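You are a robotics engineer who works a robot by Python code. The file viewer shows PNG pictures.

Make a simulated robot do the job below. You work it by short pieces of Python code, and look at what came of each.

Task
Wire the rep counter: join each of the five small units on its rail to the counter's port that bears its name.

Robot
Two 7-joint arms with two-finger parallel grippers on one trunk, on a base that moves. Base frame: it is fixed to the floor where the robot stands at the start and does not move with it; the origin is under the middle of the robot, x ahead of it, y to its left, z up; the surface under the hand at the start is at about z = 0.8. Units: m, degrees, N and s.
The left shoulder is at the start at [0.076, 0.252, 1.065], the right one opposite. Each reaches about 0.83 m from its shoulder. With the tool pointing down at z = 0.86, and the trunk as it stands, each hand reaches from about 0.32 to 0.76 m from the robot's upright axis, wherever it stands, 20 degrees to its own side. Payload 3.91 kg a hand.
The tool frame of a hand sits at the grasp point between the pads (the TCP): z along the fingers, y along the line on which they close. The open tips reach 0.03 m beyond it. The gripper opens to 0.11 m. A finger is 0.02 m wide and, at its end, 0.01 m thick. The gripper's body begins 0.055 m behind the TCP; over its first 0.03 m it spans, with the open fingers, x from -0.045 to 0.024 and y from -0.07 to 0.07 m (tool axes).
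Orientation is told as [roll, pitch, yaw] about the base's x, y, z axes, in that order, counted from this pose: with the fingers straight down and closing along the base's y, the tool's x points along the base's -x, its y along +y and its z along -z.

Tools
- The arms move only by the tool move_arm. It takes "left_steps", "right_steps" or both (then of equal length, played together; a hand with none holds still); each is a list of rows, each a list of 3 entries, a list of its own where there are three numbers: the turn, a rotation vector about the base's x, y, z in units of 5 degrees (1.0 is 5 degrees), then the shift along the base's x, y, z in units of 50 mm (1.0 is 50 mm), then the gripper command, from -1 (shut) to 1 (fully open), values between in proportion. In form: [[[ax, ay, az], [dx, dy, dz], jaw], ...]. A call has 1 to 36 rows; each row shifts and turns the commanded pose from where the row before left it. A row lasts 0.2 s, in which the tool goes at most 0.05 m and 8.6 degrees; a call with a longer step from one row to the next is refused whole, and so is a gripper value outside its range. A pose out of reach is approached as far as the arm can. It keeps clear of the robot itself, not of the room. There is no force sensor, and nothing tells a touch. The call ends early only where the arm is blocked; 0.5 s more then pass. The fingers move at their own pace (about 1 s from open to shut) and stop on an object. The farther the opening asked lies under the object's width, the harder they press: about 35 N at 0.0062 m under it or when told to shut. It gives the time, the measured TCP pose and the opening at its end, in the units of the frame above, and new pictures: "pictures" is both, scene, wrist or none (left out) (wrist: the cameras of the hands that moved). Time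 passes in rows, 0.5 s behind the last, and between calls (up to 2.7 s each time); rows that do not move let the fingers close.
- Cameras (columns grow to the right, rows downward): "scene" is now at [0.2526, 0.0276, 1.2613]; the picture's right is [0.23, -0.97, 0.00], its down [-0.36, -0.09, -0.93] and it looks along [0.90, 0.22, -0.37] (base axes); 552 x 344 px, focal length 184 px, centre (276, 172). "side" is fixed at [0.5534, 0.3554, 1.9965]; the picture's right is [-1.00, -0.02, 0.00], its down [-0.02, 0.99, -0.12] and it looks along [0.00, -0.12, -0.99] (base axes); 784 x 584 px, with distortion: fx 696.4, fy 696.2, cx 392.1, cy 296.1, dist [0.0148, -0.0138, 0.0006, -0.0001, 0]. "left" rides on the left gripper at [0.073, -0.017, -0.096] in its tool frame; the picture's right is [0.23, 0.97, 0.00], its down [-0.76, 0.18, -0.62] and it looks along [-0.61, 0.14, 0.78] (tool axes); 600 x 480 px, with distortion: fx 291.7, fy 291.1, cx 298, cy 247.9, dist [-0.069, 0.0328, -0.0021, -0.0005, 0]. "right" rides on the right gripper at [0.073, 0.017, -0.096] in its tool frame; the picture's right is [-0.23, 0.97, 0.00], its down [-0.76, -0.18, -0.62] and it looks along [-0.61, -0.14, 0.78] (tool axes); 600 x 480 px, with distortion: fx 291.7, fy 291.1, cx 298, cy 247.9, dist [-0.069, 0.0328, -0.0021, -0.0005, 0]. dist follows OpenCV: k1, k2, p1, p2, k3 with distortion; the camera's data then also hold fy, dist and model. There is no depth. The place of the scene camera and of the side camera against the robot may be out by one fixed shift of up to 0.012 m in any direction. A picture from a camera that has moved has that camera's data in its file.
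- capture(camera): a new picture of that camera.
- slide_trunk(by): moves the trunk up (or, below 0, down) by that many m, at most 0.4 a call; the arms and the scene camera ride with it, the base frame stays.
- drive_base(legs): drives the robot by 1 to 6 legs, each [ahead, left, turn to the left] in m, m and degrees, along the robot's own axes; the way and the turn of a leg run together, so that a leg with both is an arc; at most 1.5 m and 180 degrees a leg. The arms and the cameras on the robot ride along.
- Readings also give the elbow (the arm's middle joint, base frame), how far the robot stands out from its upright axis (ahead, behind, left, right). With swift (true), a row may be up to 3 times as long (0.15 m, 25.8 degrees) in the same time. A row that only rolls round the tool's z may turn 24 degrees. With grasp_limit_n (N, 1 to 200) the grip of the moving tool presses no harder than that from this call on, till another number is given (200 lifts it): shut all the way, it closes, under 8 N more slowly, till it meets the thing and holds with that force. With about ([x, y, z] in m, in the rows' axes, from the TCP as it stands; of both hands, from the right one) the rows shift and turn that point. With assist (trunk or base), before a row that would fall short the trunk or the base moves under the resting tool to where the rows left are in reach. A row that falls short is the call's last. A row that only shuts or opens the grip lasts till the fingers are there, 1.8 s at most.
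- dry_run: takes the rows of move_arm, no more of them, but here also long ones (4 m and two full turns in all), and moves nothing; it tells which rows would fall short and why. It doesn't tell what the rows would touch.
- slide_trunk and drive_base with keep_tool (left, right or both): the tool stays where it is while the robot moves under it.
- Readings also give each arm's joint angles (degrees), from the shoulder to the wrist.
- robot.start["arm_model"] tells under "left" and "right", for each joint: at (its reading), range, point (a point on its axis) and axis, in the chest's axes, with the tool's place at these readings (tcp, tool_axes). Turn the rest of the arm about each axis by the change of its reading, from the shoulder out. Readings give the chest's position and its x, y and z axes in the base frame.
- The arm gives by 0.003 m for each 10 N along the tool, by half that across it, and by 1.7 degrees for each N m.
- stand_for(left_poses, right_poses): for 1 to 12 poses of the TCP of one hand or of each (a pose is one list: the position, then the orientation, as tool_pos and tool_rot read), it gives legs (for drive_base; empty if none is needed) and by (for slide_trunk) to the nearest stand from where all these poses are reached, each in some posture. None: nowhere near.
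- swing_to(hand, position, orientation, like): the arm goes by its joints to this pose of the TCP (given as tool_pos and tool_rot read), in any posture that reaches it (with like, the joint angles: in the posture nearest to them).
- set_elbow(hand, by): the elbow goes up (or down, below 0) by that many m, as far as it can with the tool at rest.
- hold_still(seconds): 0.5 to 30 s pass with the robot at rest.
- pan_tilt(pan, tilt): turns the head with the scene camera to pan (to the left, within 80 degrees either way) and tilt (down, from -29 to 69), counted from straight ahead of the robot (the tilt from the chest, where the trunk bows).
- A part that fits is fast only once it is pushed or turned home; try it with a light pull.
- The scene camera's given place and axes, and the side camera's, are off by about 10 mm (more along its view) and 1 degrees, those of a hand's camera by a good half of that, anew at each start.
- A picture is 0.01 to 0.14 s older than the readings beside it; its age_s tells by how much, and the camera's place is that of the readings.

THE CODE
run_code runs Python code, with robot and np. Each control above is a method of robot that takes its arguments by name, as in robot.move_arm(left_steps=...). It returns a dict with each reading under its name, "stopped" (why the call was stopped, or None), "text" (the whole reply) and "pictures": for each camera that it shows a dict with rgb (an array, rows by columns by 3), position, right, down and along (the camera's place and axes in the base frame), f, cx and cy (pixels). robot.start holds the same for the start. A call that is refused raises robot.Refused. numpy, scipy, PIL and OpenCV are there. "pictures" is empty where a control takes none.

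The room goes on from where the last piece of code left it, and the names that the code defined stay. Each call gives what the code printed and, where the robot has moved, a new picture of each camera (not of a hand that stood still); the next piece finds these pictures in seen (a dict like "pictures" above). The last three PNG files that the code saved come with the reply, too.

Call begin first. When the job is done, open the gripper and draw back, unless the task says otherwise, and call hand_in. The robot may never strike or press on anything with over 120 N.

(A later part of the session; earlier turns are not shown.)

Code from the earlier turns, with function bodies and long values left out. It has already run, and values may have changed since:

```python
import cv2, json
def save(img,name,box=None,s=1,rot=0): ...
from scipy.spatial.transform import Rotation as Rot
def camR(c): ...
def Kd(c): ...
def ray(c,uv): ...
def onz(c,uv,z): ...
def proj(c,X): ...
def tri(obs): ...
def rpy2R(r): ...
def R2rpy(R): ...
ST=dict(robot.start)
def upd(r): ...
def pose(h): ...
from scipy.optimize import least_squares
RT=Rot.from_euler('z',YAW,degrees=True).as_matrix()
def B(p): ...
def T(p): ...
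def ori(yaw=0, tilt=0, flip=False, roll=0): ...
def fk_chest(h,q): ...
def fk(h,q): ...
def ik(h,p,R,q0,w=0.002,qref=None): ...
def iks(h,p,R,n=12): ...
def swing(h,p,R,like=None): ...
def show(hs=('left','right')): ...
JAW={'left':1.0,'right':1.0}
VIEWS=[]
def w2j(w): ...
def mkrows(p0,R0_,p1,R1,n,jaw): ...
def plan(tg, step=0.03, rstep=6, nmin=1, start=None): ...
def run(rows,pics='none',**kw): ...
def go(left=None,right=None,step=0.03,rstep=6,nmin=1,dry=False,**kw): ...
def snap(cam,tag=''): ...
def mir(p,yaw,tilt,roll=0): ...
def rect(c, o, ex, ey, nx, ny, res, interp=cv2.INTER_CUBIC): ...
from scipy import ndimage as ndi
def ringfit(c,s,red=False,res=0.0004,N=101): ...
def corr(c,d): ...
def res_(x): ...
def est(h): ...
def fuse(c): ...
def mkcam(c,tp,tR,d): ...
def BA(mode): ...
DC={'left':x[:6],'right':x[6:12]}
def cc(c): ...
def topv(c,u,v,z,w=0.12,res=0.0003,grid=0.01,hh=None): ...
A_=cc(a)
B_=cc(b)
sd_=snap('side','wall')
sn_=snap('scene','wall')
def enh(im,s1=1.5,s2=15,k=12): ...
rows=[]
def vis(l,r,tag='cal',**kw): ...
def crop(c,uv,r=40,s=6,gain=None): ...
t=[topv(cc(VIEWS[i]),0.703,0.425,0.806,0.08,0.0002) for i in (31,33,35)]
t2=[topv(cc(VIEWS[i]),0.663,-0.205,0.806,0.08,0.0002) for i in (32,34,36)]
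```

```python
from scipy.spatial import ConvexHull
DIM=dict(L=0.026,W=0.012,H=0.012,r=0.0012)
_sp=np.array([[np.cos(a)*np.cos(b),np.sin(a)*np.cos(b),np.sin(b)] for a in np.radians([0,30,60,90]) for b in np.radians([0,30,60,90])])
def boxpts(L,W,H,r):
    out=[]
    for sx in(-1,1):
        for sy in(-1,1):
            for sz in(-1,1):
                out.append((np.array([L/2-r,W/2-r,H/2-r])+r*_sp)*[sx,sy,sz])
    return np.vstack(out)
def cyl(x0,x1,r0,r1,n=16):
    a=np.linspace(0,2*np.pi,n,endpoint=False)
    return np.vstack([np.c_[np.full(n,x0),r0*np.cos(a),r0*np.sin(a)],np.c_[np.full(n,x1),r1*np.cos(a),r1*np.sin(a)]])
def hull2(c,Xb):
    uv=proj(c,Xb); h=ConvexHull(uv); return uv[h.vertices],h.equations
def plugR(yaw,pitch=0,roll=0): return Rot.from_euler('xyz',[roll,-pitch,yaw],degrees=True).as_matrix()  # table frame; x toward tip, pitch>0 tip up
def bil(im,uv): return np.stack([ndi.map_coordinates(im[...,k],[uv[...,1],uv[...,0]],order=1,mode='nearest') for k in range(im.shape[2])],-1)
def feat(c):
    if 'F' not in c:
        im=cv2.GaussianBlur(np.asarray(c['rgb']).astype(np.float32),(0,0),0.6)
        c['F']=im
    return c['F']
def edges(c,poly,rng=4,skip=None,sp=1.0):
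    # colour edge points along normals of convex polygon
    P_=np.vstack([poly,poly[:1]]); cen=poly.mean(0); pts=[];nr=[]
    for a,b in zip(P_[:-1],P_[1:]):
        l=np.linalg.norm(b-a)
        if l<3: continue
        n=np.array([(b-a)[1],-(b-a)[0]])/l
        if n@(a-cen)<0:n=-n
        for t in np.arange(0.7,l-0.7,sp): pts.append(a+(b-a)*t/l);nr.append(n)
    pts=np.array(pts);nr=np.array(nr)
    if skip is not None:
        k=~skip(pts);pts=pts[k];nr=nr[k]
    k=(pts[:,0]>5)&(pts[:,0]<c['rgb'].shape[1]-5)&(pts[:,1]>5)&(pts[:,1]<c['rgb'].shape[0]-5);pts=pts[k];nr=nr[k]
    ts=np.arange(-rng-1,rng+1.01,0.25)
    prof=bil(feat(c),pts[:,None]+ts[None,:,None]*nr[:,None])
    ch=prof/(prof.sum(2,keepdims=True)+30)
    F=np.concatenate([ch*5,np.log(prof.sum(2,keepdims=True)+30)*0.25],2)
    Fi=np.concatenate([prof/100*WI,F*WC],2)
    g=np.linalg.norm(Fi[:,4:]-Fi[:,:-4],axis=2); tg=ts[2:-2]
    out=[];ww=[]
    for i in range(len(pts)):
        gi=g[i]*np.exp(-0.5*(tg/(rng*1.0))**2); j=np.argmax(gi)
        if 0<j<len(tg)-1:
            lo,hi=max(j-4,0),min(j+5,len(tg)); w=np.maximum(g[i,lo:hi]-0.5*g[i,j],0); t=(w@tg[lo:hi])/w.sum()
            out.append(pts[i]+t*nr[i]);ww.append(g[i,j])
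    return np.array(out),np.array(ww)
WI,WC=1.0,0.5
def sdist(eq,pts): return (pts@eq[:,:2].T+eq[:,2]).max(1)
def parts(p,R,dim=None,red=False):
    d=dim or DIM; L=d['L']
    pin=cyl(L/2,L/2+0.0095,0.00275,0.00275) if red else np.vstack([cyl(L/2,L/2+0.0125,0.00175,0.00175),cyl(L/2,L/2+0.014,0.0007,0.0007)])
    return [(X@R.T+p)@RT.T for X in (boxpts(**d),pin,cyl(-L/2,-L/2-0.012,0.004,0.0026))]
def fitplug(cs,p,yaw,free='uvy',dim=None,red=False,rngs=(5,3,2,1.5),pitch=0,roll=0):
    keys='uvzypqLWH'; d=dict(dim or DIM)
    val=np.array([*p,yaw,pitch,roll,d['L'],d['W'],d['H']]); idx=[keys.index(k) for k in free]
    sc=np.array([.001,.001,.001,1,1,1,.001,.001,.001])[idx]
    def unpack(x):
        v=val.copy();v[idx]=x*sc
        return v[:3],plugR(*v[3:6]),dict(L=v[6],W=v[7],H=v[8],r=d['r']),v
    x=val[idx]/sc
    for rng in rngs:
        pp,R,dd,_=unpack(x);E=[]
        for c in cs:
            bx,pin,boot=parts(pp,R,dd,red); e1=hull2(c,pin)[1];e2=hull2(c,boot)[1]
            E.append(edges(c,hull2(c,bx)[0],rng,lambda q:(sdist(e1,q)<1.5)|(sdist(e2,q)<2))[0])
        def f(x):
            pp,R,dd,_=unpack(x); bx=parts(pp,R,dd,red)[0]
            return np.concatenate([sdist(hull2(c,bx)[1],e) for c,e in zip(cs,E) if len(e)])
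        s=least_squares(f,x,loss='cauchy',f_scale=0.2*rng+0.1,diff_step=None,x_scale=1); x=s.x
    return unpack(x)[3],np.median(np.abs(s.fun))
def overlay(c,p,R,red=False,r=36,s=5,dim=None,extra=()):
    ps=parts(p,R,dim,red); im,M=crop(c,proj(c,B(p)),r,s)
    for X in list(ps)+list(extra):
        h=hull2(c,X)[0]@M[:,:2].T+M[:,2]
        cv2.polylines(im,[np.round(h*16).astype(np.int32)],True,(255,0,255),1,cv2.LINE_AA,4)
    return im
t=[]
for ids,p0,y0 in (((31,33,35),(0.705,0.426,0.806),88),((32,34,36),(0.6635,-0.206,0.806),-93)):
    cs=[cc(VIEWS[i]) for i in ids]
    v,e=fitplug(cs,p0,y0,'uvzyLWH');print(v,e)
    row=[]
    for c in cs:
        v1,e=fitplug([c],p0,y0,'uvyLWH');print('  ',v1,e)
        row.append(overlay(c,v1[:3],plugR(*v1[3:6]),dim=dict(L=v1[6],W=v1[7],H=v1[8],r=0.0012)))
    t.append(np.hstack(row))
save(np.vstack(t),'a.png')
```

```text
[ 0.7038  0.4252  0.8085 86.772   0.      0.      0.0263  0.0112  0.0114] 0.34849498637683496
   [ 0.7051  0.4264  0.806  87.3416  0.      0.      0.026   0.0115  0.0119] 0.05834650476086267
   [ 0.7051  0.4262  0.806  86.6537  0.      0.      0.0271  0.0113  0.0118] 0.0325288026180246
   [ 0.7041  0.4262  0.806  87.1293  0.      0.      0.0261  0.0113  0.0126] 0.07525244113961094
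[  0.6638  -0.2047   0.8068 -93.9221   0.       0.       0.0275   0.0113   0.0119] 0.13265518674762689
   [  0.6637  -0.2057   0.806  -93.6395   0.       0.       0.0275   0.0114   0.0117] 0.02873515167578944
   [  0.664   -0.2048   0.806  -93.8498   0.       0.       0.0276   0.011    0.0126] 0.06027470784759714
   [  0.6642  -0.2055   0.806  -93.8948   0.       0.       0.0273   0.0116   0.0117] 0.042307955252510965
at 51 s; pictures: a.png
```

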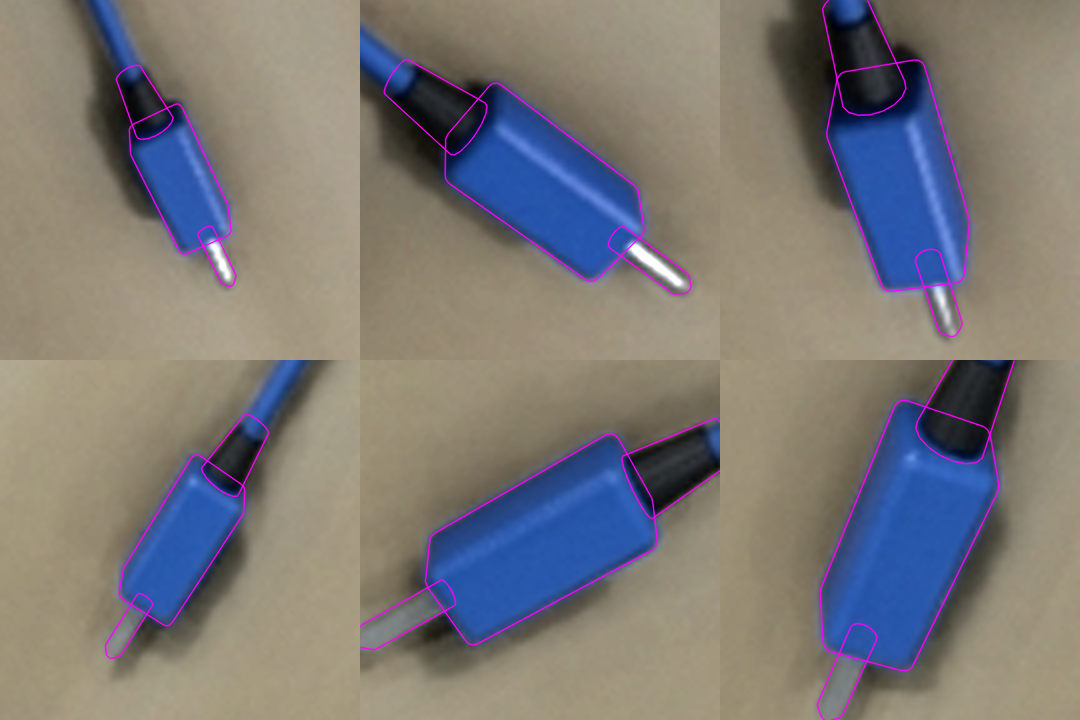

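```python
DIM=dict(L=0.0275,W=0.0115,H=0.0118,r=0.0012)
def frontv(c,u,v,z,w,hh,res=0.0005):
    nx=int(w/res);ny=int(hh/res)
    im=rect(c,(u,v,z),(0,-1,0),(0,0,-1),nx,ny,res)
    im=(255*np.clip(im/200.,0,1)**0.55).astype(np.uint8)
    for g in np.arange(np.ceil((v-w/2)/0.01),np.floor((v+w/2)/0.01)+1):
        px=int(round((nx-1)/2-(g*0.01-v)/res)); cv2.line(im,(px,0),(px,6),(255,255,0),1)
        if g%4==0: cv2.putText(im,'%.2f'%(g*0.01),(px-14,18),0,0.35,(255,255,0),1)
    for g in np.arange(np.ceil((z-hh/2)/0.01),np.floor((z+hh/2)/0.01)+1):
        py=int(round((ny-1)/2-(g*0.01-z)/res)); cv2.line(im,(0,py),(6,py),(255,255,0),1)
        if g%2==0: cv2.putText(im,'%.2f'%(g*0.01),(8,py+4),0,0.35,(255,255,0),1)
    return im
save(np.vstack([frontv(cc(VIEWS[0]),0.7875,0.28,0.875,0.5,0.18),frontv(cc(VIEWS[1]),0.7905,-0.05,0.875,0.5,0.18)]),'a.png')
i22=[c['id'] for c in VIEWS if c['tag']=='red'];print(i22)
save(np.hstack([topv(cc(VIEWS[i22[0]]),0.85,0.38,0.878,0.28,0.0005,hh=0.2),topv(cc(VIEWS[i22[1]]),0.85,-0.16,0.878,0.28,0.0005,hh=0.2)]),'b.png')
save(np.hstack([topv(cc(VIEWS[i22[0]]),0.88,0.40,0.80,0.28,0.0005,hh=0.2),topv(cc(VIEWS[i22[1]]),0.88,-0.18,0.80,0.28,0.0005,hh=0.2)]),'c.png')
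```

```text
[27, 28]
at 51 s; pictures: a.png, b.png, c.png
```

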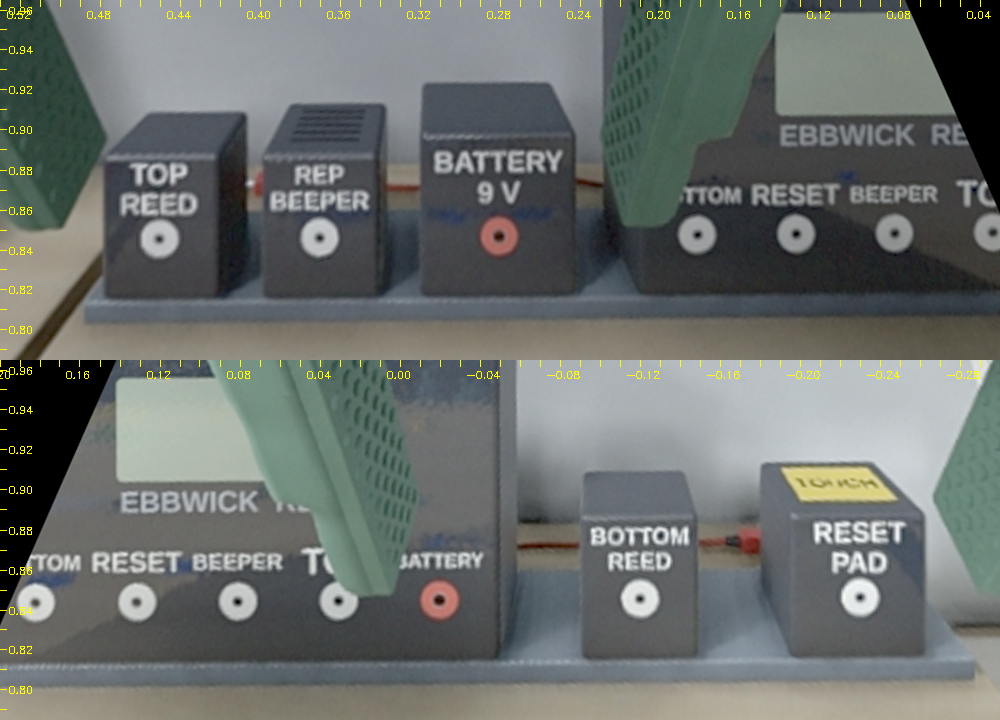

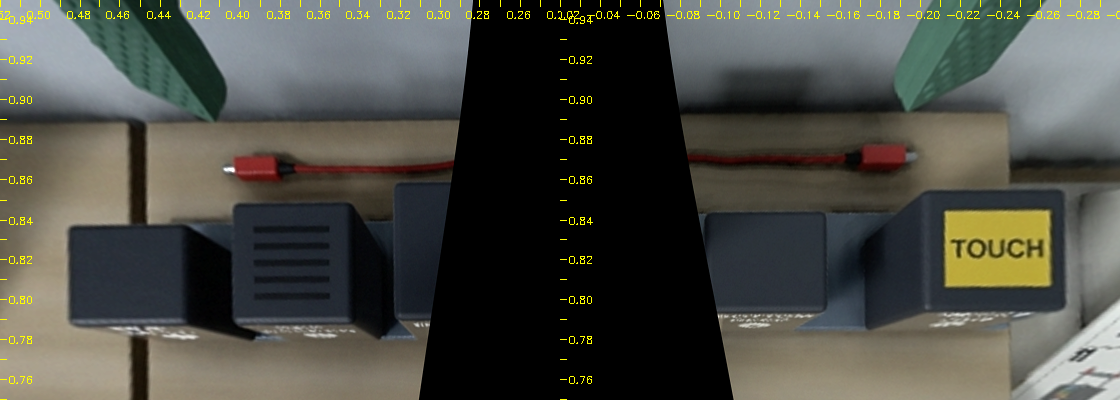

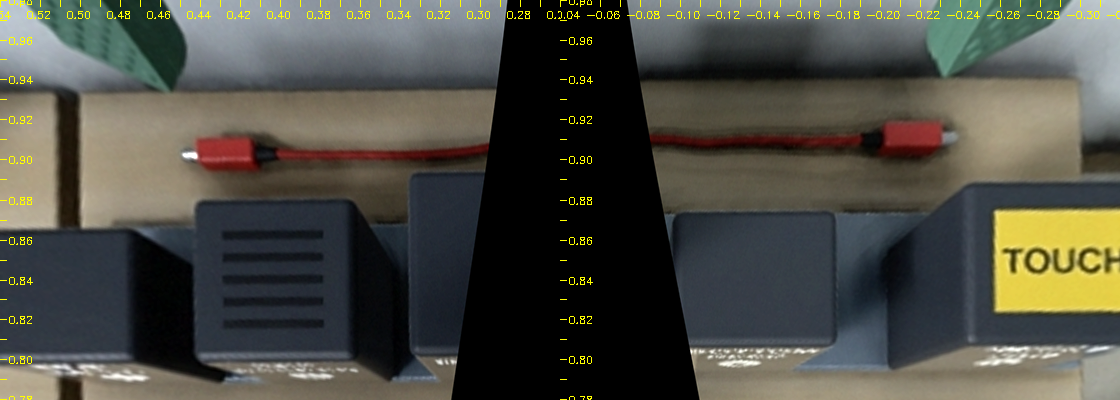

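```python
# gripper body in tool frame from own camera
def toolcam(h):
    c=dict(VIEWS[0 if h=='left' else 1]); return mkcam(c,np.zeros(3),np.eye(3),DC[h])
def onplane(c,uv,n,d):
    v=ray(c,uv);p=c['position'];n=np.array(n,float); return p+v*(d-p@n)/(v@n)
tl,tr=toolcam('left'),toolcam('right')
for uv in [(57,277),(517,343),(578,428),(80,316),(196,333),(435,365),(514,373)]: print('L',uv,onplane(tl,uv,(1,0,0),0.024))
for uv in [(573,279),(62,350),(0,440)]: print('R',uv,onplane(tr,uv,(1,0,0),0.024))
for uv in [(182,165),(164,163),(184,200),(406,215),(418,216),(393,246)]: print('Lf',uv,onplane(tl,uv,(0,0,1),0.03))
for uv in [(420,160),(438,157),(420,197),(186,211),(172,211),(200,243)]: print('Rf',uv,onplane(tr,uv,(0,0,1),0.03))
rows=[]
for uw in (0.945,0.955,0.965,0.975):
    row=[]
    for i in (28,1,3,21):
        im=rect(cc(VIEWS[i]),(uw,-0.13,0.84),(0,-1,0),(0,0,-1),280,180,0.0008)
        im=np.clip(im*1.3,0,255).astype(np.uint8); im[::25,::4]=(255,255,0); im[::4,::25]=(255,255,0)
        row.append(im)
    rows.append(np.hstack(row))
save(np.vstack(rows),'a.png')
```

```text
L (57, 277) [ 0.024  -0.0522 -0.0589]
L (517, 343) [ 0.024   0.0519 -0.0576]
L (578, 428) [ 0.024   0.0524 -0.0767]
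L (80, 316) [ 0.024  -0.0438 -0.0666]
L (196, 333) [ 0.024  -0.0239 -0.0664]
L (435, 365) [ 0.024   0.0248 -0.0666]
L (514, 373) [ 0.024   0.045  -0.0663]
R (573, 279) [ 0.024   0.0557 -0.0583]
R (62, 350) [ 0.024  -0.0473 -0.0582]
R (0, 440) [ 0.024  -0.0463 -0.0756]
Lf (182, 165) [ 0.0084 -0.0555  0.03  ]
Lf (164, 163) [ 0.0075 -0.0637  0.03  ]
Lf (184, 200) [-0.0101 -0.0545  0.03  ]
Lf (406, 215) [0.0079 0.0573 0.03  ]
Lf (418, 216) [0.0088 0.0638 0.03  ]
Lf (393, 246) [-0.0126  0.0595  0.03  ]
Rf (420, 160) [0.0086 0.0582 0.03  ]
Rf (438, 157) [0.0083 0.066  0.03  ]
Rf (420, 197) [-0.0104  0.0587  0.03  ]
Rf (186, 211) [ 0.0071 -0.0541  0.03  ]
Rf (172, 211) [ 0.0087 -0.061   0.03  ]
Rf (200, 243) [-0.0131 -0.0559  0.03  ]
at 51 s; pictures: a.png
```

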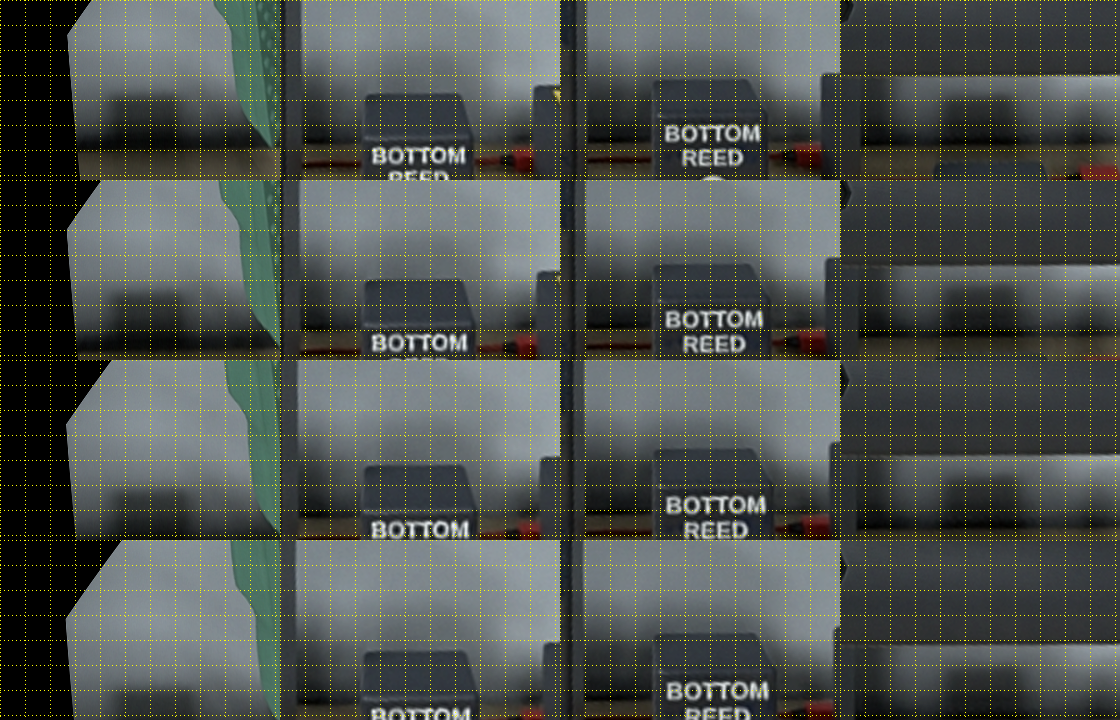

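```python
go(left=[((0.68,0.41,0.95),ori(50,15)),((0.60,0.40,1.05),ori(20,10))],right=[((0.65,-0.2,0.95),ori(-50,15)),((0.60,-0.22,1.05),ori(-20,10))])
upd(robot.pan_tilt(pan=0,tilt=69))
print(ST['text'])
r=robot.stand_for(left_poses=[list(map(float,B((0.897,0.424,0.835))))+list(map(float,R2rpy(ori(35,8))))])
print(r['text'])
```

```text
off left [-1.2  1.4  1.2] [ 0.06  0.13 -0.08]
time: 54.8
left_tool_pos: [0.5125, 0.5075, 1.0509]
left_tool_rot: [0.1, -9.9, 30.9]
left_width: 0.1098
left_joint angles: [140.1, 52.2, -88.1, 97.6, -85.4, 101.0, -114.8]
left_elbow: [0.2298, 0.6412, 1.15]
right_tool_pos: [0.6306, -0.1032, 1.0498]
right_tool_rot: [0.0, -10.2, -9.3]
right_width: 0.11
right_joint angles: [138.7, 52.5, -86.1, 98.3, -86.2, 101.8, -114.0]
right_elbow: [0.4226, -0.3355, 1.1445]
trunk travel left (down, up): [-0.341, 0.173]
robot x, y, heading: [0.0396, 0.0977, 10.9]
stands out: [0.579, 0.308, 0.566, 0.568]
chest position: [0.0975, 0.1093, 1.0874]
chest axes: [[0.8384, 0.1638, -0.5198], [-0.1917, 0.9814, 0.0], [0.5102, 0.0997, 0.8543]]
head pan, tilt: [0.0, 68.8]
legs: [[0.225, 0.0, 0.0]]
by: -0.1
at 55 s; pictures: scene, right, left, side
```

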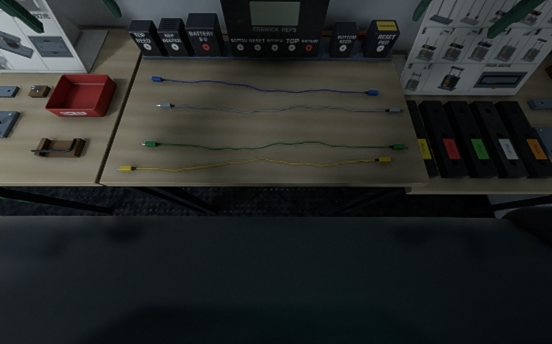

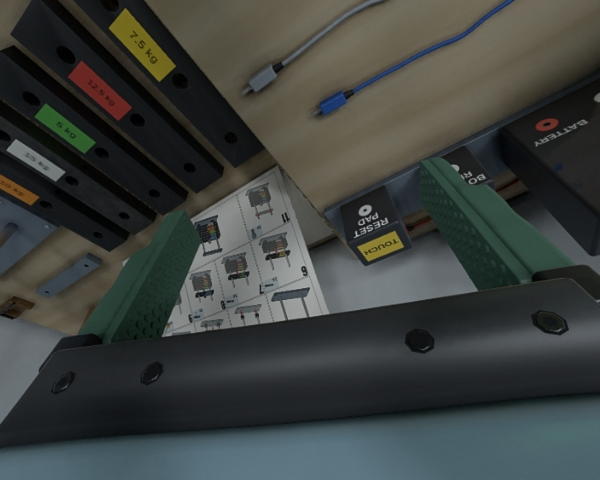

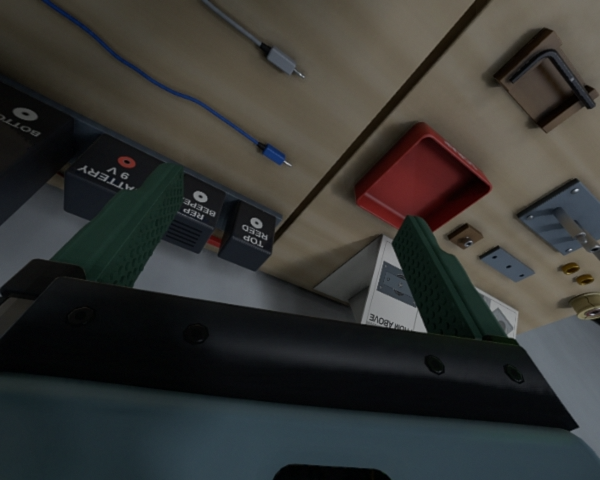

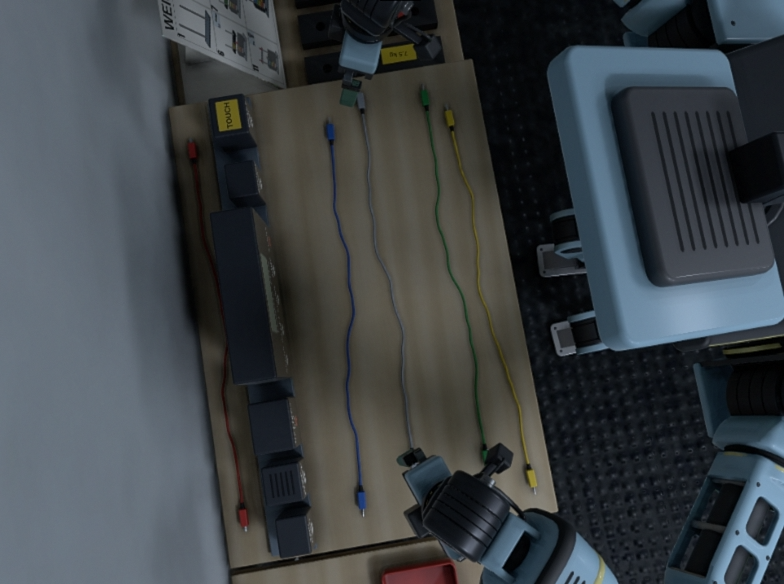

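```python
upd(robot.pan_tilt(pan=0,tilt=45))
tg=[((0.58,-0.2,1.05),ori(-90,5)),((0.55,-0.25,1.03),ori(-200,5))]
go(right=tg,dry=True,rstep=8)
```

```text
every row is in reach
at 56 s; pictures: scene, side
```

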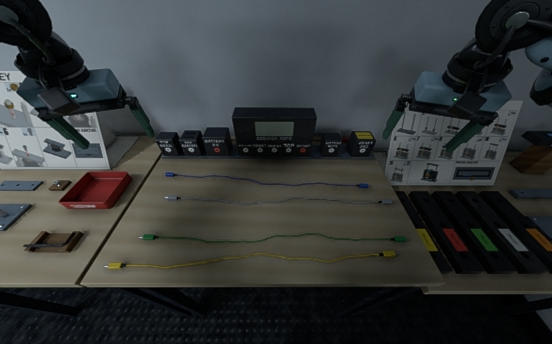

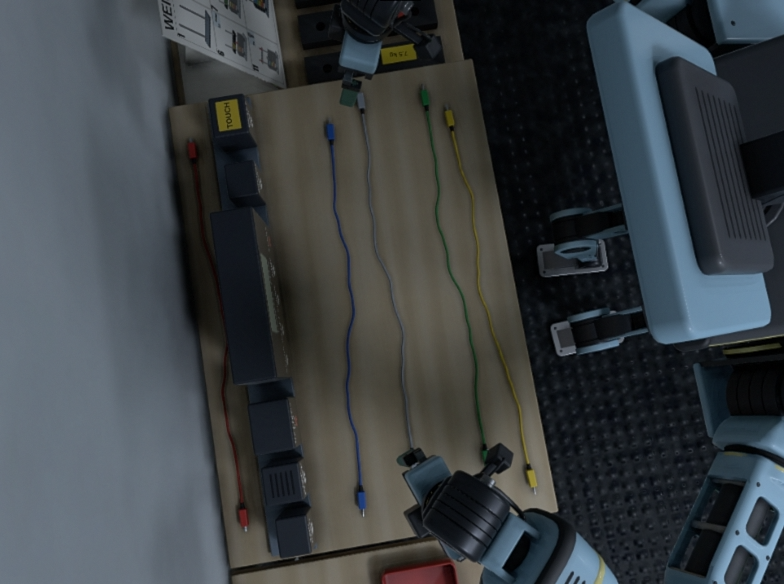

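```python
go(right=tg,rstep=8); show(); back=snap('right','back')
```

```text
left T [0.5992 0.4014 1.0509] rpy [ 0.1 -9.9 20. ] w 0.1098 q [140.0, 52.3, -88.2, 97.6, -85.4, 100.9, -114.8] elb [0.3476 0.5862 1.1474]
right T [ 0.5502 -0.2503  1.03  ] rpy [  0.1  -4.7 160.2] w 0.11 q [147.8, 58.1, -101.0, 98.5, -70.4, 101.7, 61.1] elb [ 0.319  -0.4294  1.1627]
at 61 s; pictures: scene, right, side
```

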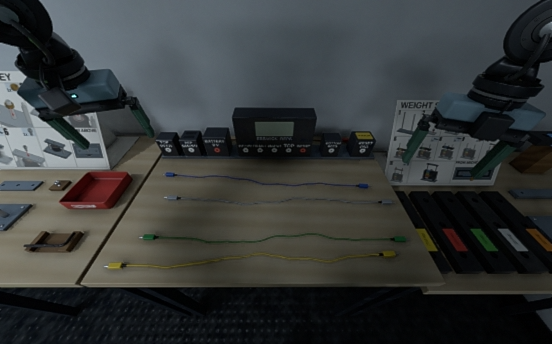

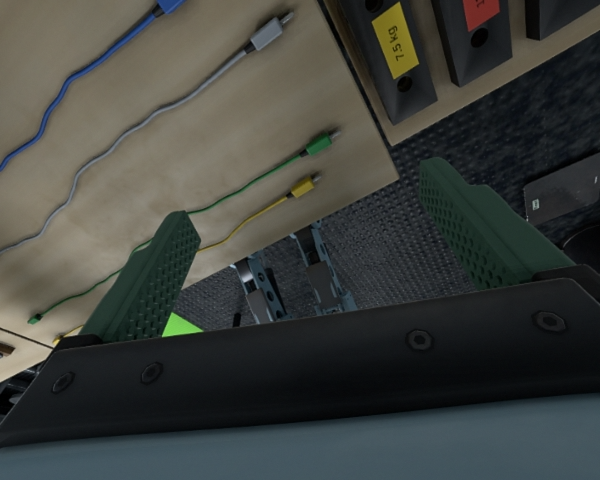

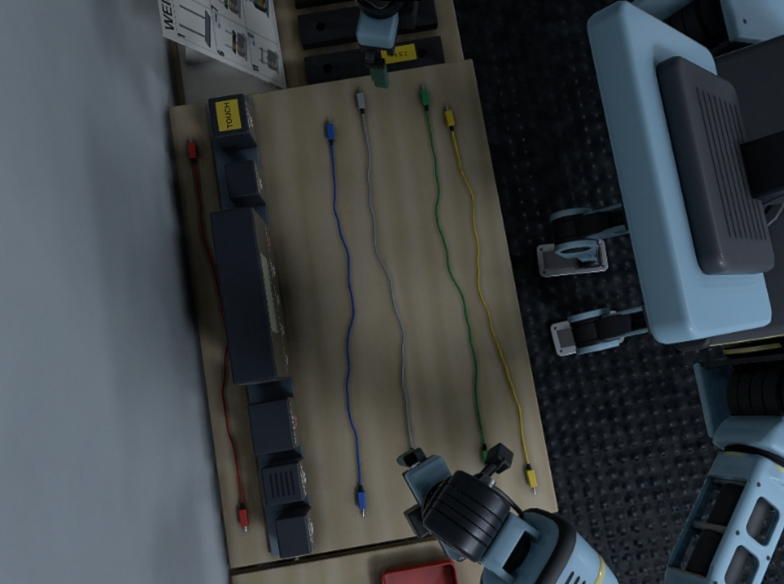

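```python
go(right=[((0.55,-0.22,1.06),ori(-110,5)),((0.50,-0.22,1.10),ori(-20,20))],rstep=8)
def gridbox(x,y,z,s=0.006):
    ax=[np.linspace(a,b,max(2,int(np.ceil((b-a)/s))+1)) for a,b in (x,y,z)]
    G=np.stack(np.meshgrid(*ax,indexing='ij'),-1); m=np.zeros(G.shape[:3],bool)
    m[[0,-1]]=1;m[:,[0,-1]]=1;m[:,:,[0,-1]]=1
    return G[m]
def handpts(h,w):
    sy=-1 if h=='left' else 1
    P_={}
    P_['fing']=np.vstack([gridbox((-.01,.01),(w/2,w/2+.01),(0,.03)),gridbox((-.01,.01),(-w/2-.01,-w/2),(0,.03)),gridbox((-.012,.012),(w/2,w/2+.015),(-.055,0)),gridbox((-.012,.012),(-w/2-.015,-w/2),(-.055,0))])
    P_['body']=gridbox((-.024,.024),(-.055,.055),(-.10,-.055))
    P_['prot']=gridbox((-.045,-.024),(-.018,.018),(-.09,-.055))
    P_['cam']=gridbox((.06,.10),(sy*.017-.02,sy*.017+.02),(-.125,-.08))
    d=np.random.RandomState(0).normal(size=(300,3));d/=np.linalg.norm(d,axis=1)[:,None]
    P_['wrist']=np.array([0,0,-.19])+0.055*d
    return P_
BOXES=dict(uTOP=((.786,.837),(.422,.478),(.8,.886)),uBEEP=((.786,.847),(.339,.401),(.8,.886)),uBAT=((.787,.852),(.241,.32),(.8,.897)),ctr=((.788,.86),(-.051,.211),(.8,.977)),uBOT=((.79,.841),(-.148,-.091),(.8,.886)),uRES=((.79,.852),(-.263,-.195),(.8,.888)),plate=((.783,.868),(-.285,.485),(.8,.816)),wall=((.943,2),(-2,2),(0,3)))
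def sdbox(X,b):
    b=np.array(b);d=np.abs(X-b.mean(1))-(b[:,1]-b[:,0])/2
    return np.linalg.norm(np.maximum(d,0),axis=1)+np.minimum(d.max(1),0)
def clear(h,p,R,w,n=4):
    out=[]
    for k,X in handpts(h,w).items():
        Y=np.array(p)+T(X@R.T)
        for kb,b in BOXES.items(): out.append((round(sdbox(Y,b).min()*1000,1),k,kb))
        out.append((round((Y[:,2].min()-0.8)*1000,1),k,'table'))
    return sorted(out)[:n]
def tcp_for(tip,R): return np.array(tip)-T(R[:,2])*0.03
for psi in (25,30,35,40,45):
    for th in (5,9,13):
        for ro in (0,):
            R=ori(psi,th,roll=ro); p=tcp_for((0.898,0.425,0.805),R)
            print(psi,th,ro,clear('left',p,R,0.05,5))
```

```text
off right [1.1 0.9 2.1] [-0.42 -0.06 -0.14]
25 5 0 [(np.float64(3.5), 'prot', 'wall'), (np.float64(4.1), 'fing', 'table'), (np.float64(5.2), 'fing', 'plate'), (np.float64(6.8), 'body', 'wall'), (np.float64(7.4), 'wrist', 'wall')]
25 9 0 [(np.float64(3.4), 'fing', 'table'), (np.float64(4.2), 'body', 'uTOP'), (np.float64(4.6), 'fing', 'plate'), (np.float64(9.2), 'prot', 'wall'), (np.float64(12.0), 'cam', 'uBEEP')]
25 13 0 [(np.float64(-0.8), 'body', 'uTOP'), (np.float64(2.8), 'fing', 'table'), (np.float64(3.7), 'cam', 'uBEEP'), (np.float64(3.9), 'fing', 'plate'), (np.float64(13.0), 'body', 'uBEEP')]
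30 5 0 [(np.float64(3.0), 'fing', 'plate'), (np.float64(3.2), 'body', 'wall'), (np.float64(3.6), 'prot', 'wall'), (np.float64(4.1), 'fing', 'table'), (np.float64(6.6), 'body', 'uTOP')]
30 9 0 [(np.float64(1.5), 'body', 'uTOP'), (np.float64(2.3), 'fing', 'plate'), (np.float64(3.4), 'fing', 'table'), (np.float64(8.5), 'body', 'wall'), (np.float64(9.0), 'prot', 'wall')]
30 13 0 [(np.float64(-3.3), 'body', 'uTOP'), (np.float64(1.7), 'fing', 'plate'), (np.float64(2.8), 'fing', 'table'), (np.float64(3.7), 'cam', 'uBEEP'), (np.float64(11.2), 'cam', 'uBAT')]
35 5 0 [(np.float64(-0.1), 'body', 'wall'), (np.float64(0.9), 'fing', 'plate'), (np.float64(4.0), 'prot', 'wall'), (np.float64(4.1), 'body', 'uTOP'), (np.float64(4.1), 'fing', 'table')]
35 9 0 [(np.float64(-0.8), 'body', 'uTOP'), (np.float64(0.3), 'fing', 'plate'), (np.float64(3.4), 'fing', 'table'), (np.float64(4.9), 'body', 'wall'), (np.float64(8.2), 'cam', 'uBAT')]
35 13 0 [(np.float64(-3.6), 'body', 'uTOP'), (np.float64(-0.3), 'fing', 'plate'), (np.float64(2.8), 'fing', 'table'), (np.float64(3.7), 'cam', 'uBEEP'), (np.float64(3.9), 'cam', 'uBAT')]
40 5 0 [(np.float64(-3.0), 'body', 'wall'), (np.float64(-0.5), 'fing', 'plate'), (np.float64(2.3), 'body', 'uTOP'), (np.float64(4.1), 'fing', 'table'), (np.float64(4.8), 'prot', 'wall')]
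40 9 0 [(np.float64(-0.8), 'body', 'uTOP'), (np.float64(-0.8), 'fing', 'plate'), (np.float64(1.7), 'body', 'wall'), (np.float64(2.3), 'cam', 'uBAT'), (np.float64(3.4), 'fing', 'table')]
40 13 0 [(np.float64(-3.6), 'body', 'uTOP'), (np.float64(-1.9), 'cam', 'uBAT'), (np.float64(-1.6), 'fing', 'plate'), (np.float64(2.8), 'fing', 'table'), (np.float64(3.7), 'cam', 'uBEEP')]
45 5 0 [(np.float64(-5.6), 'body', 'wall'), (np.float64(-2.2), 'fing', 'plate'), (np.float64(1.6), 'body', 'uTOP'), (np.float64(4.1), 'fing', 'table'), (np.float64(4.2), 'wrist', 'wall')]
45 9 0 [(np.float64(-2.4), 'fing', 'plate'), (np.float64(-1.3), 'body', 'wall'), (np.float64(-0.8), 'body', 'uTOP'), (np.float64(1.0), 'cam', 'uBAT'), (np.float64(3.4), 'fing', 'table')]
45 13 0 [(np.float64(-7.3), 'cam', 'uBAT'), (np.float64(-3.6), 'body', 'uTOP'), (np.float64(-2.6), 'fing', 'plate'), (np.float64(2.8), 'fing', 'table'), (np.float64(3.1), 'body', 'wall')]
at 66 s; pictures: scene, right, side
```

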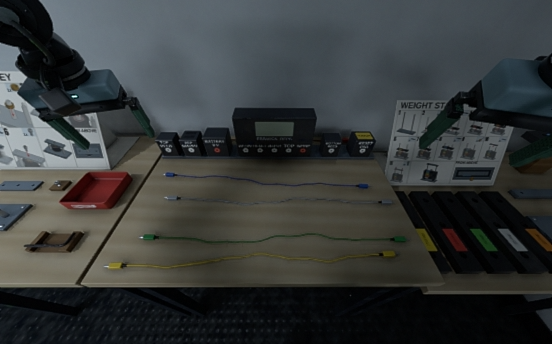

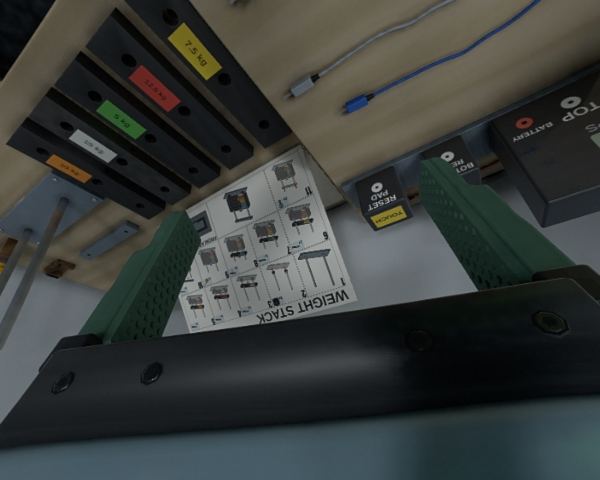

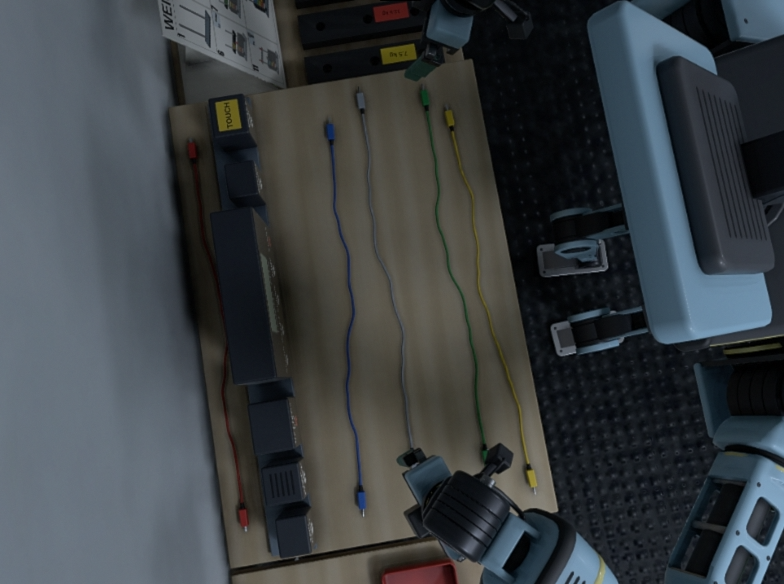

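```python
upd(robot.drive_base(legs=[[0.17,0,0]])); print(ST['robot x, y, heading'],ST['stands out'])
JAW['left']=w2j(0.064)
Rred=ori(28,7.5)
go(left=(tcp_for((0.875,0.425,0.95),Rred),Rred)); show()
c=snap('left','redpick')
print(clear('left',T(pose('left')[0]),pose('left')[1],0.064))
```

```text
[0.2073, 0.1313, 11.2] [0.579, 0.308, 0.566, 0.601]
 off left [3.5 0.8 0.9] [-0.23  0.22  0.09]
left T [0.8751 0.424  0.9806] rpy [-0.1 -7.2 28.1] w 0.0646 q [131.7, 40.0, -90.2, 68.9, -91.1, 94.6, -123.6] elb [0.576  0.5356 1.1202]
right T [ 0.6722 -0.2179  1.0998] rpy [ -0.3 -20.  -20.2] w 0.11 q [148.9, 61.9, -81.8, 120.5, -82.2, 107.5, -101.8] elb [ 0.469  -0.4399  1.1614]
[(np.float64(26.2), 'prot', 'wall'), (np.float64(27.2), 'body', 'wall'), (np.float64(34.1), 'wrist', 'wall'), (np.float64(35.3), 'fing', 'wall')]
at 70 s; pictures: scene, right, left, side
```

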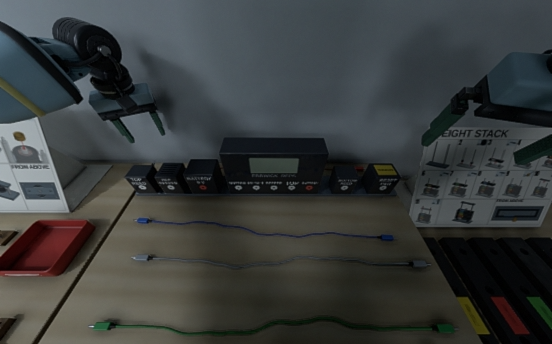

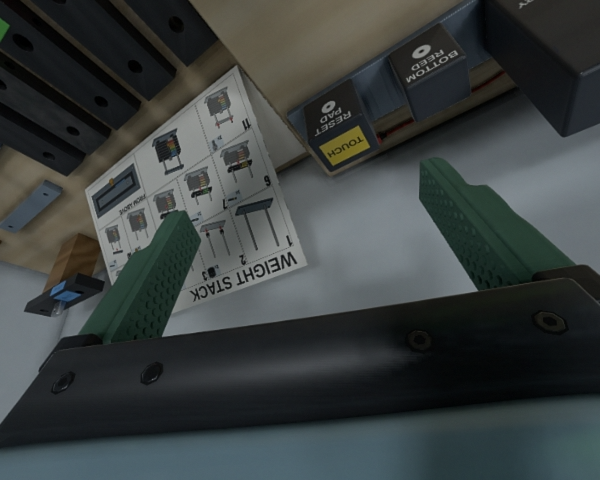

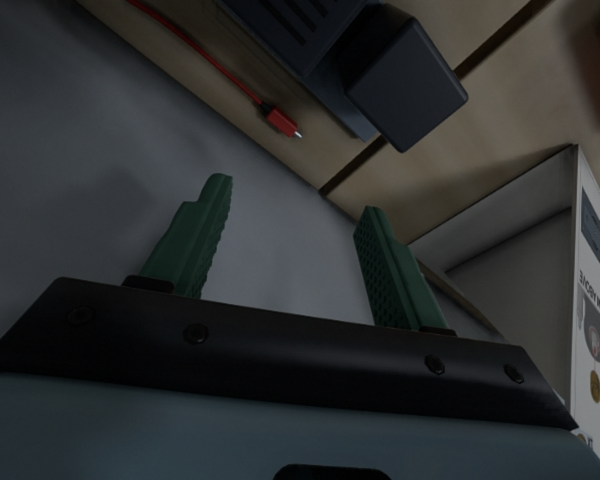

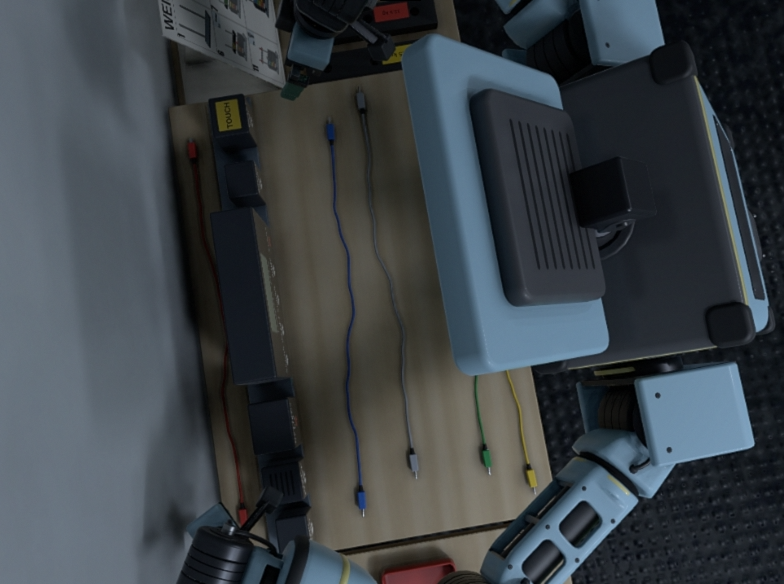

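```python
def nudge(left=None,right=None,n=None,pics='none',**kw):
    # each: (d_table[, rotvec_deg_table]) increments on the commanded pose
    rows={};N=n or 1
    it={h:v for h,v in (('left',left),('right',right)) if v is not None}
    for h,v in it.items():
        if np.ndim(v[0])==0: it[h]=v=(v,(0,0,0))
        if n is None: N=max(N,int(np.ceil(np.linalg.norm(v[0])/0.02)),int(np.ceil(np.linalg.norm(v[1])/5)))
    for h,v in it.items():
        rows[h]=[[[float(x) for x in B(v[1])/N/5],[float(x) for x in B(v[0])/N/0.05],float(JAW[h])] for i in range(N)]
    return run(rows,pics,**kw)
def here(c):
    p,R=fuse(c); return T(p),R
def rerr(Rt,R): return T(Rot.from_matrix(Rt@R.T).as_rotvec(degrees=True))
v,e=fitplug([cc(c)],(0.8995,0.424,0.806),90,red=True);print(v,e)
t=[overlay(cc(c),v[:3],plugR(*v[3:6]),True)]
p,R=here(c); pt=tcp_for((0.895,0.424,0.86),Rred)
nudge(left=(pt-p,rerr(Rred,R)))
c=snap('left','redpick');p,R=here(c);print(p,pt,rerr(Rred,R))
v,e=fitplug([cc(c)],v[:3],v[3],red=True);print(v,e)
t.append(overlay(cc(c),v[:3],plugR(*v[3:6]),True));save(np.hstack(t),'a.png')
save(topv(cc(c),0.89,0.43,0.805,0.14,0.0002),'b.png')
print(clear('left',p,R,0.064))
```

```text
[ 0.9007  0.4226  0.806  90.8663  0.      0.      0.0275  0.0115  0.0118] 0.08196709502676924
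[0.8903 0.4226 0.8883] [0.8915 0.4222 0.8897] [-0.3661  0.3417 -0.0321]
[ 0.9007  0.4221  0.806  90.472   0.      0.      0.0275  0.0115  0.0118] 0.2662231206458543
[(np.float64(11.5), 'prot', 'wall'), (np.float64(12.5), 'body', 'wall'), (np.float64(20.1), 'fing', 'wall'), (np.float64(20.7), 'fing', 'uTOP')]
at 71 s; pictures: scene, left, side, a.png, b.png
```

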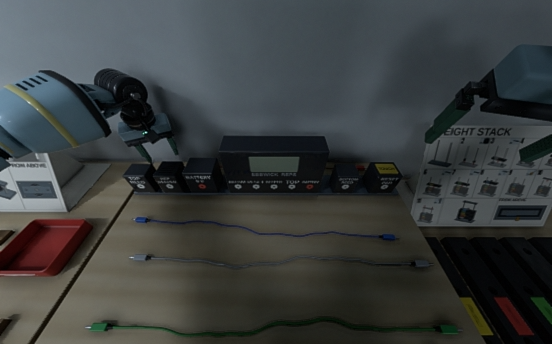

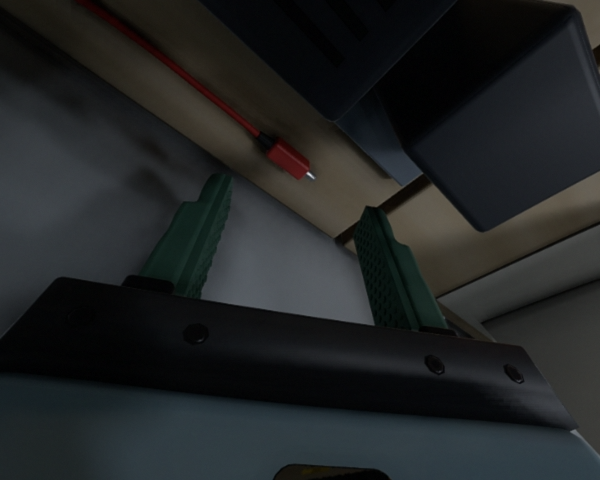

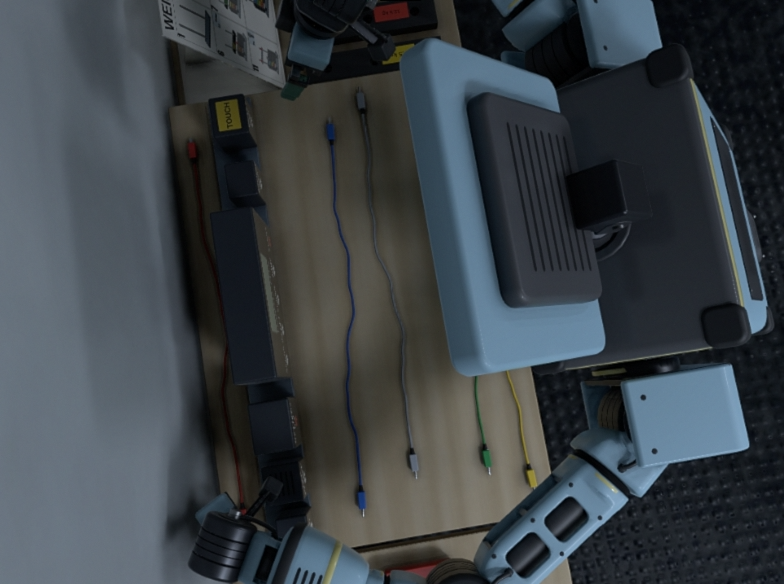

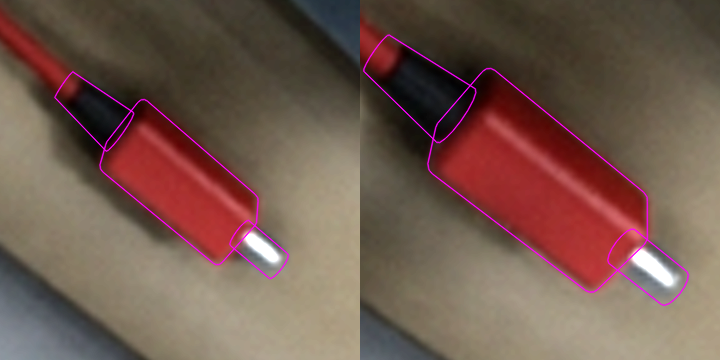

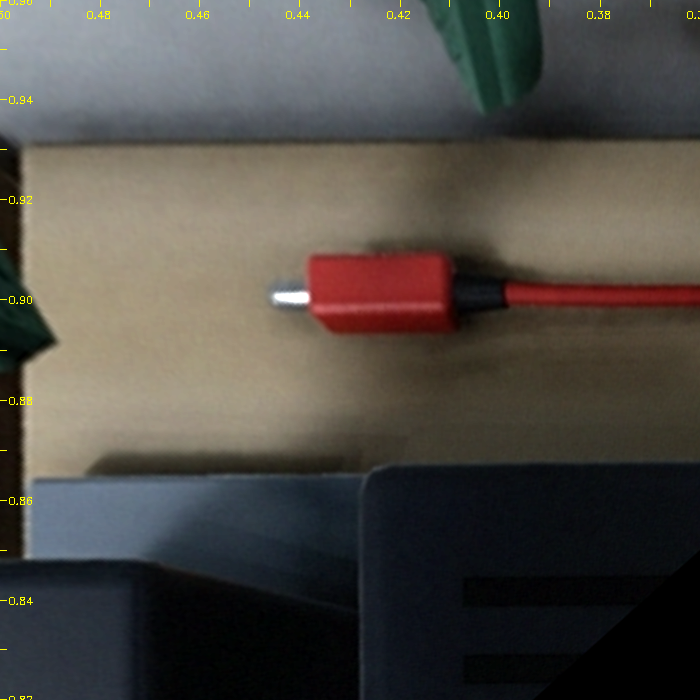

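```python
pt=tcp_for((0.8985,0.4215,0.822),Rred)
nudge(left=(pt-p,rerr(Rred,R)),n=5)
c=snap('left','redpick');p,R=here(c);print(p,pt,rerr(Rred,R))
print(clear('left',p,R,0.064))
def tipmarks(c,h,w):
    # fingertip boxes by the model, for overlay
    p,R=fuse(c)
    return [np.array([[x,s*y,z] for x in(-.01,.01) for y in (w/2,w/2+.008) for z in (0.0,0.03)])@R.T+p for s in(-1,1)]
save(overlay(cc(c),v[:3],plugR(*v[3:6]),True,r=100,s=4,extra=tipmarks(c,'left',ST['left_width'])),'a.png')
```

```text
[0.894  0.4204 0.8524] [0.895  0.4197 0.8517] [ 0.2186 -0.2433 -0.0294]
[(np.float64(5.4), 'fing', 'plate'), (np.float64(7.3), 'prot', 'wall'), (np.float64(8.3), 'body', 'wall'), (np.float64(15.1), 'wrist', 'wall')]
at 73 s; pictures: scene, left, side, a.png
```

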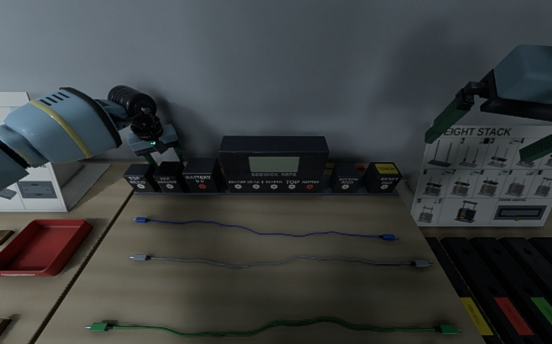

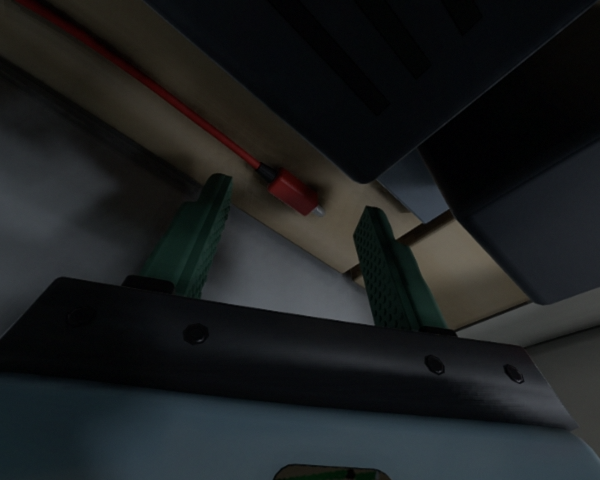

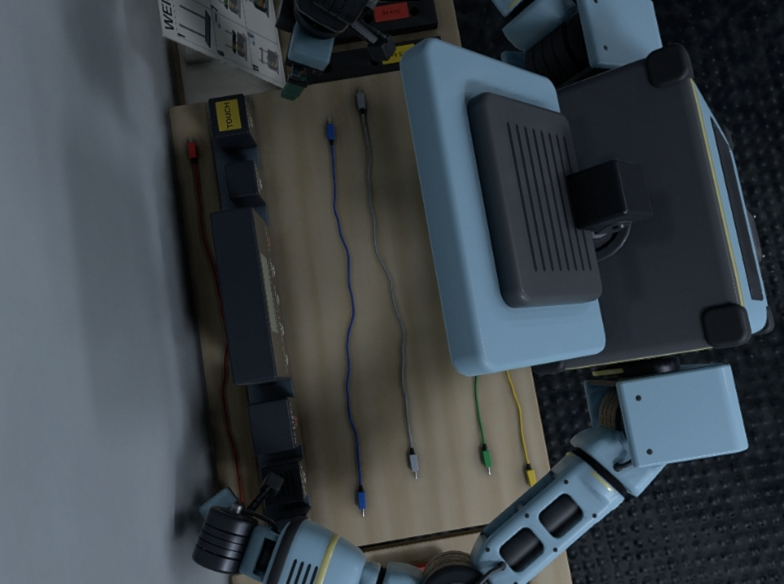

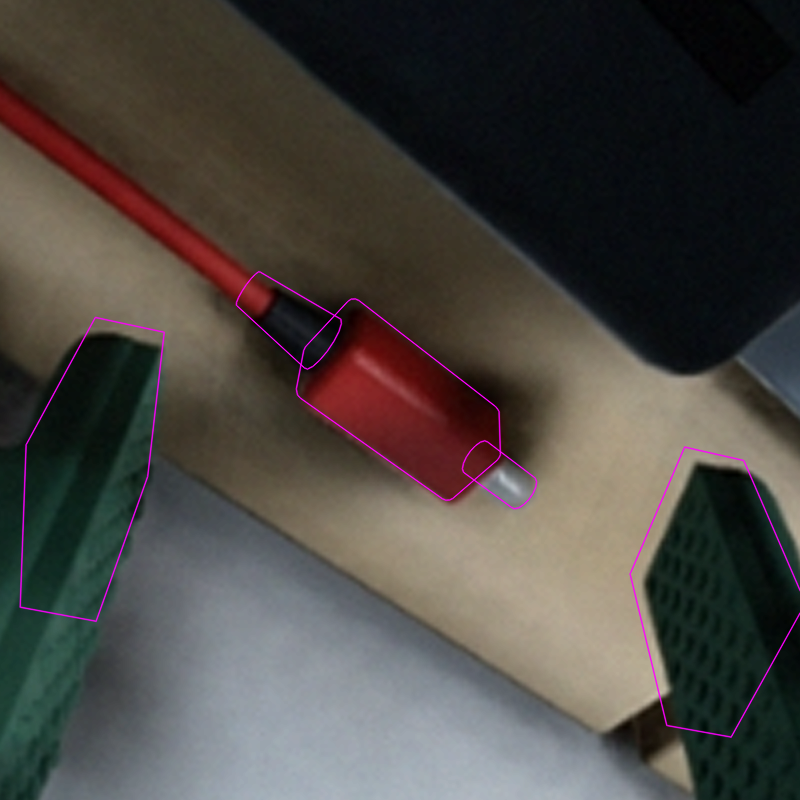

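```python
nudge(left=(0.001,-0.0005,-0.0185),n=5)
c=snap('left','redpick');p,R=here(c);print(p,p+0.03*T(R[:,2]),rerr(Rred,R))
print(clear('left',p,R,0.064))
save(overlay(cc(c),v[:3],plugR(*v[3:6]),True,r=100,s=4,extra=tipmarks(c,'left',ST['left_width'])),'a.png')
```

```text
[0.8964 0.4182 0.835 ] [0.8998 0.4199 0.8053] [ 0.2223 -0.2552 -0.0221]
[(np.float64(1.9), 'fing', 'plate'), (np.float64(4.0), 'fing', 'table'), (np.float64(4.8), 'prot', 'wall'), (np.float64(5.8), 'body', 'wall')]
at 74 s; pictures: scene, left, side, a.png
```

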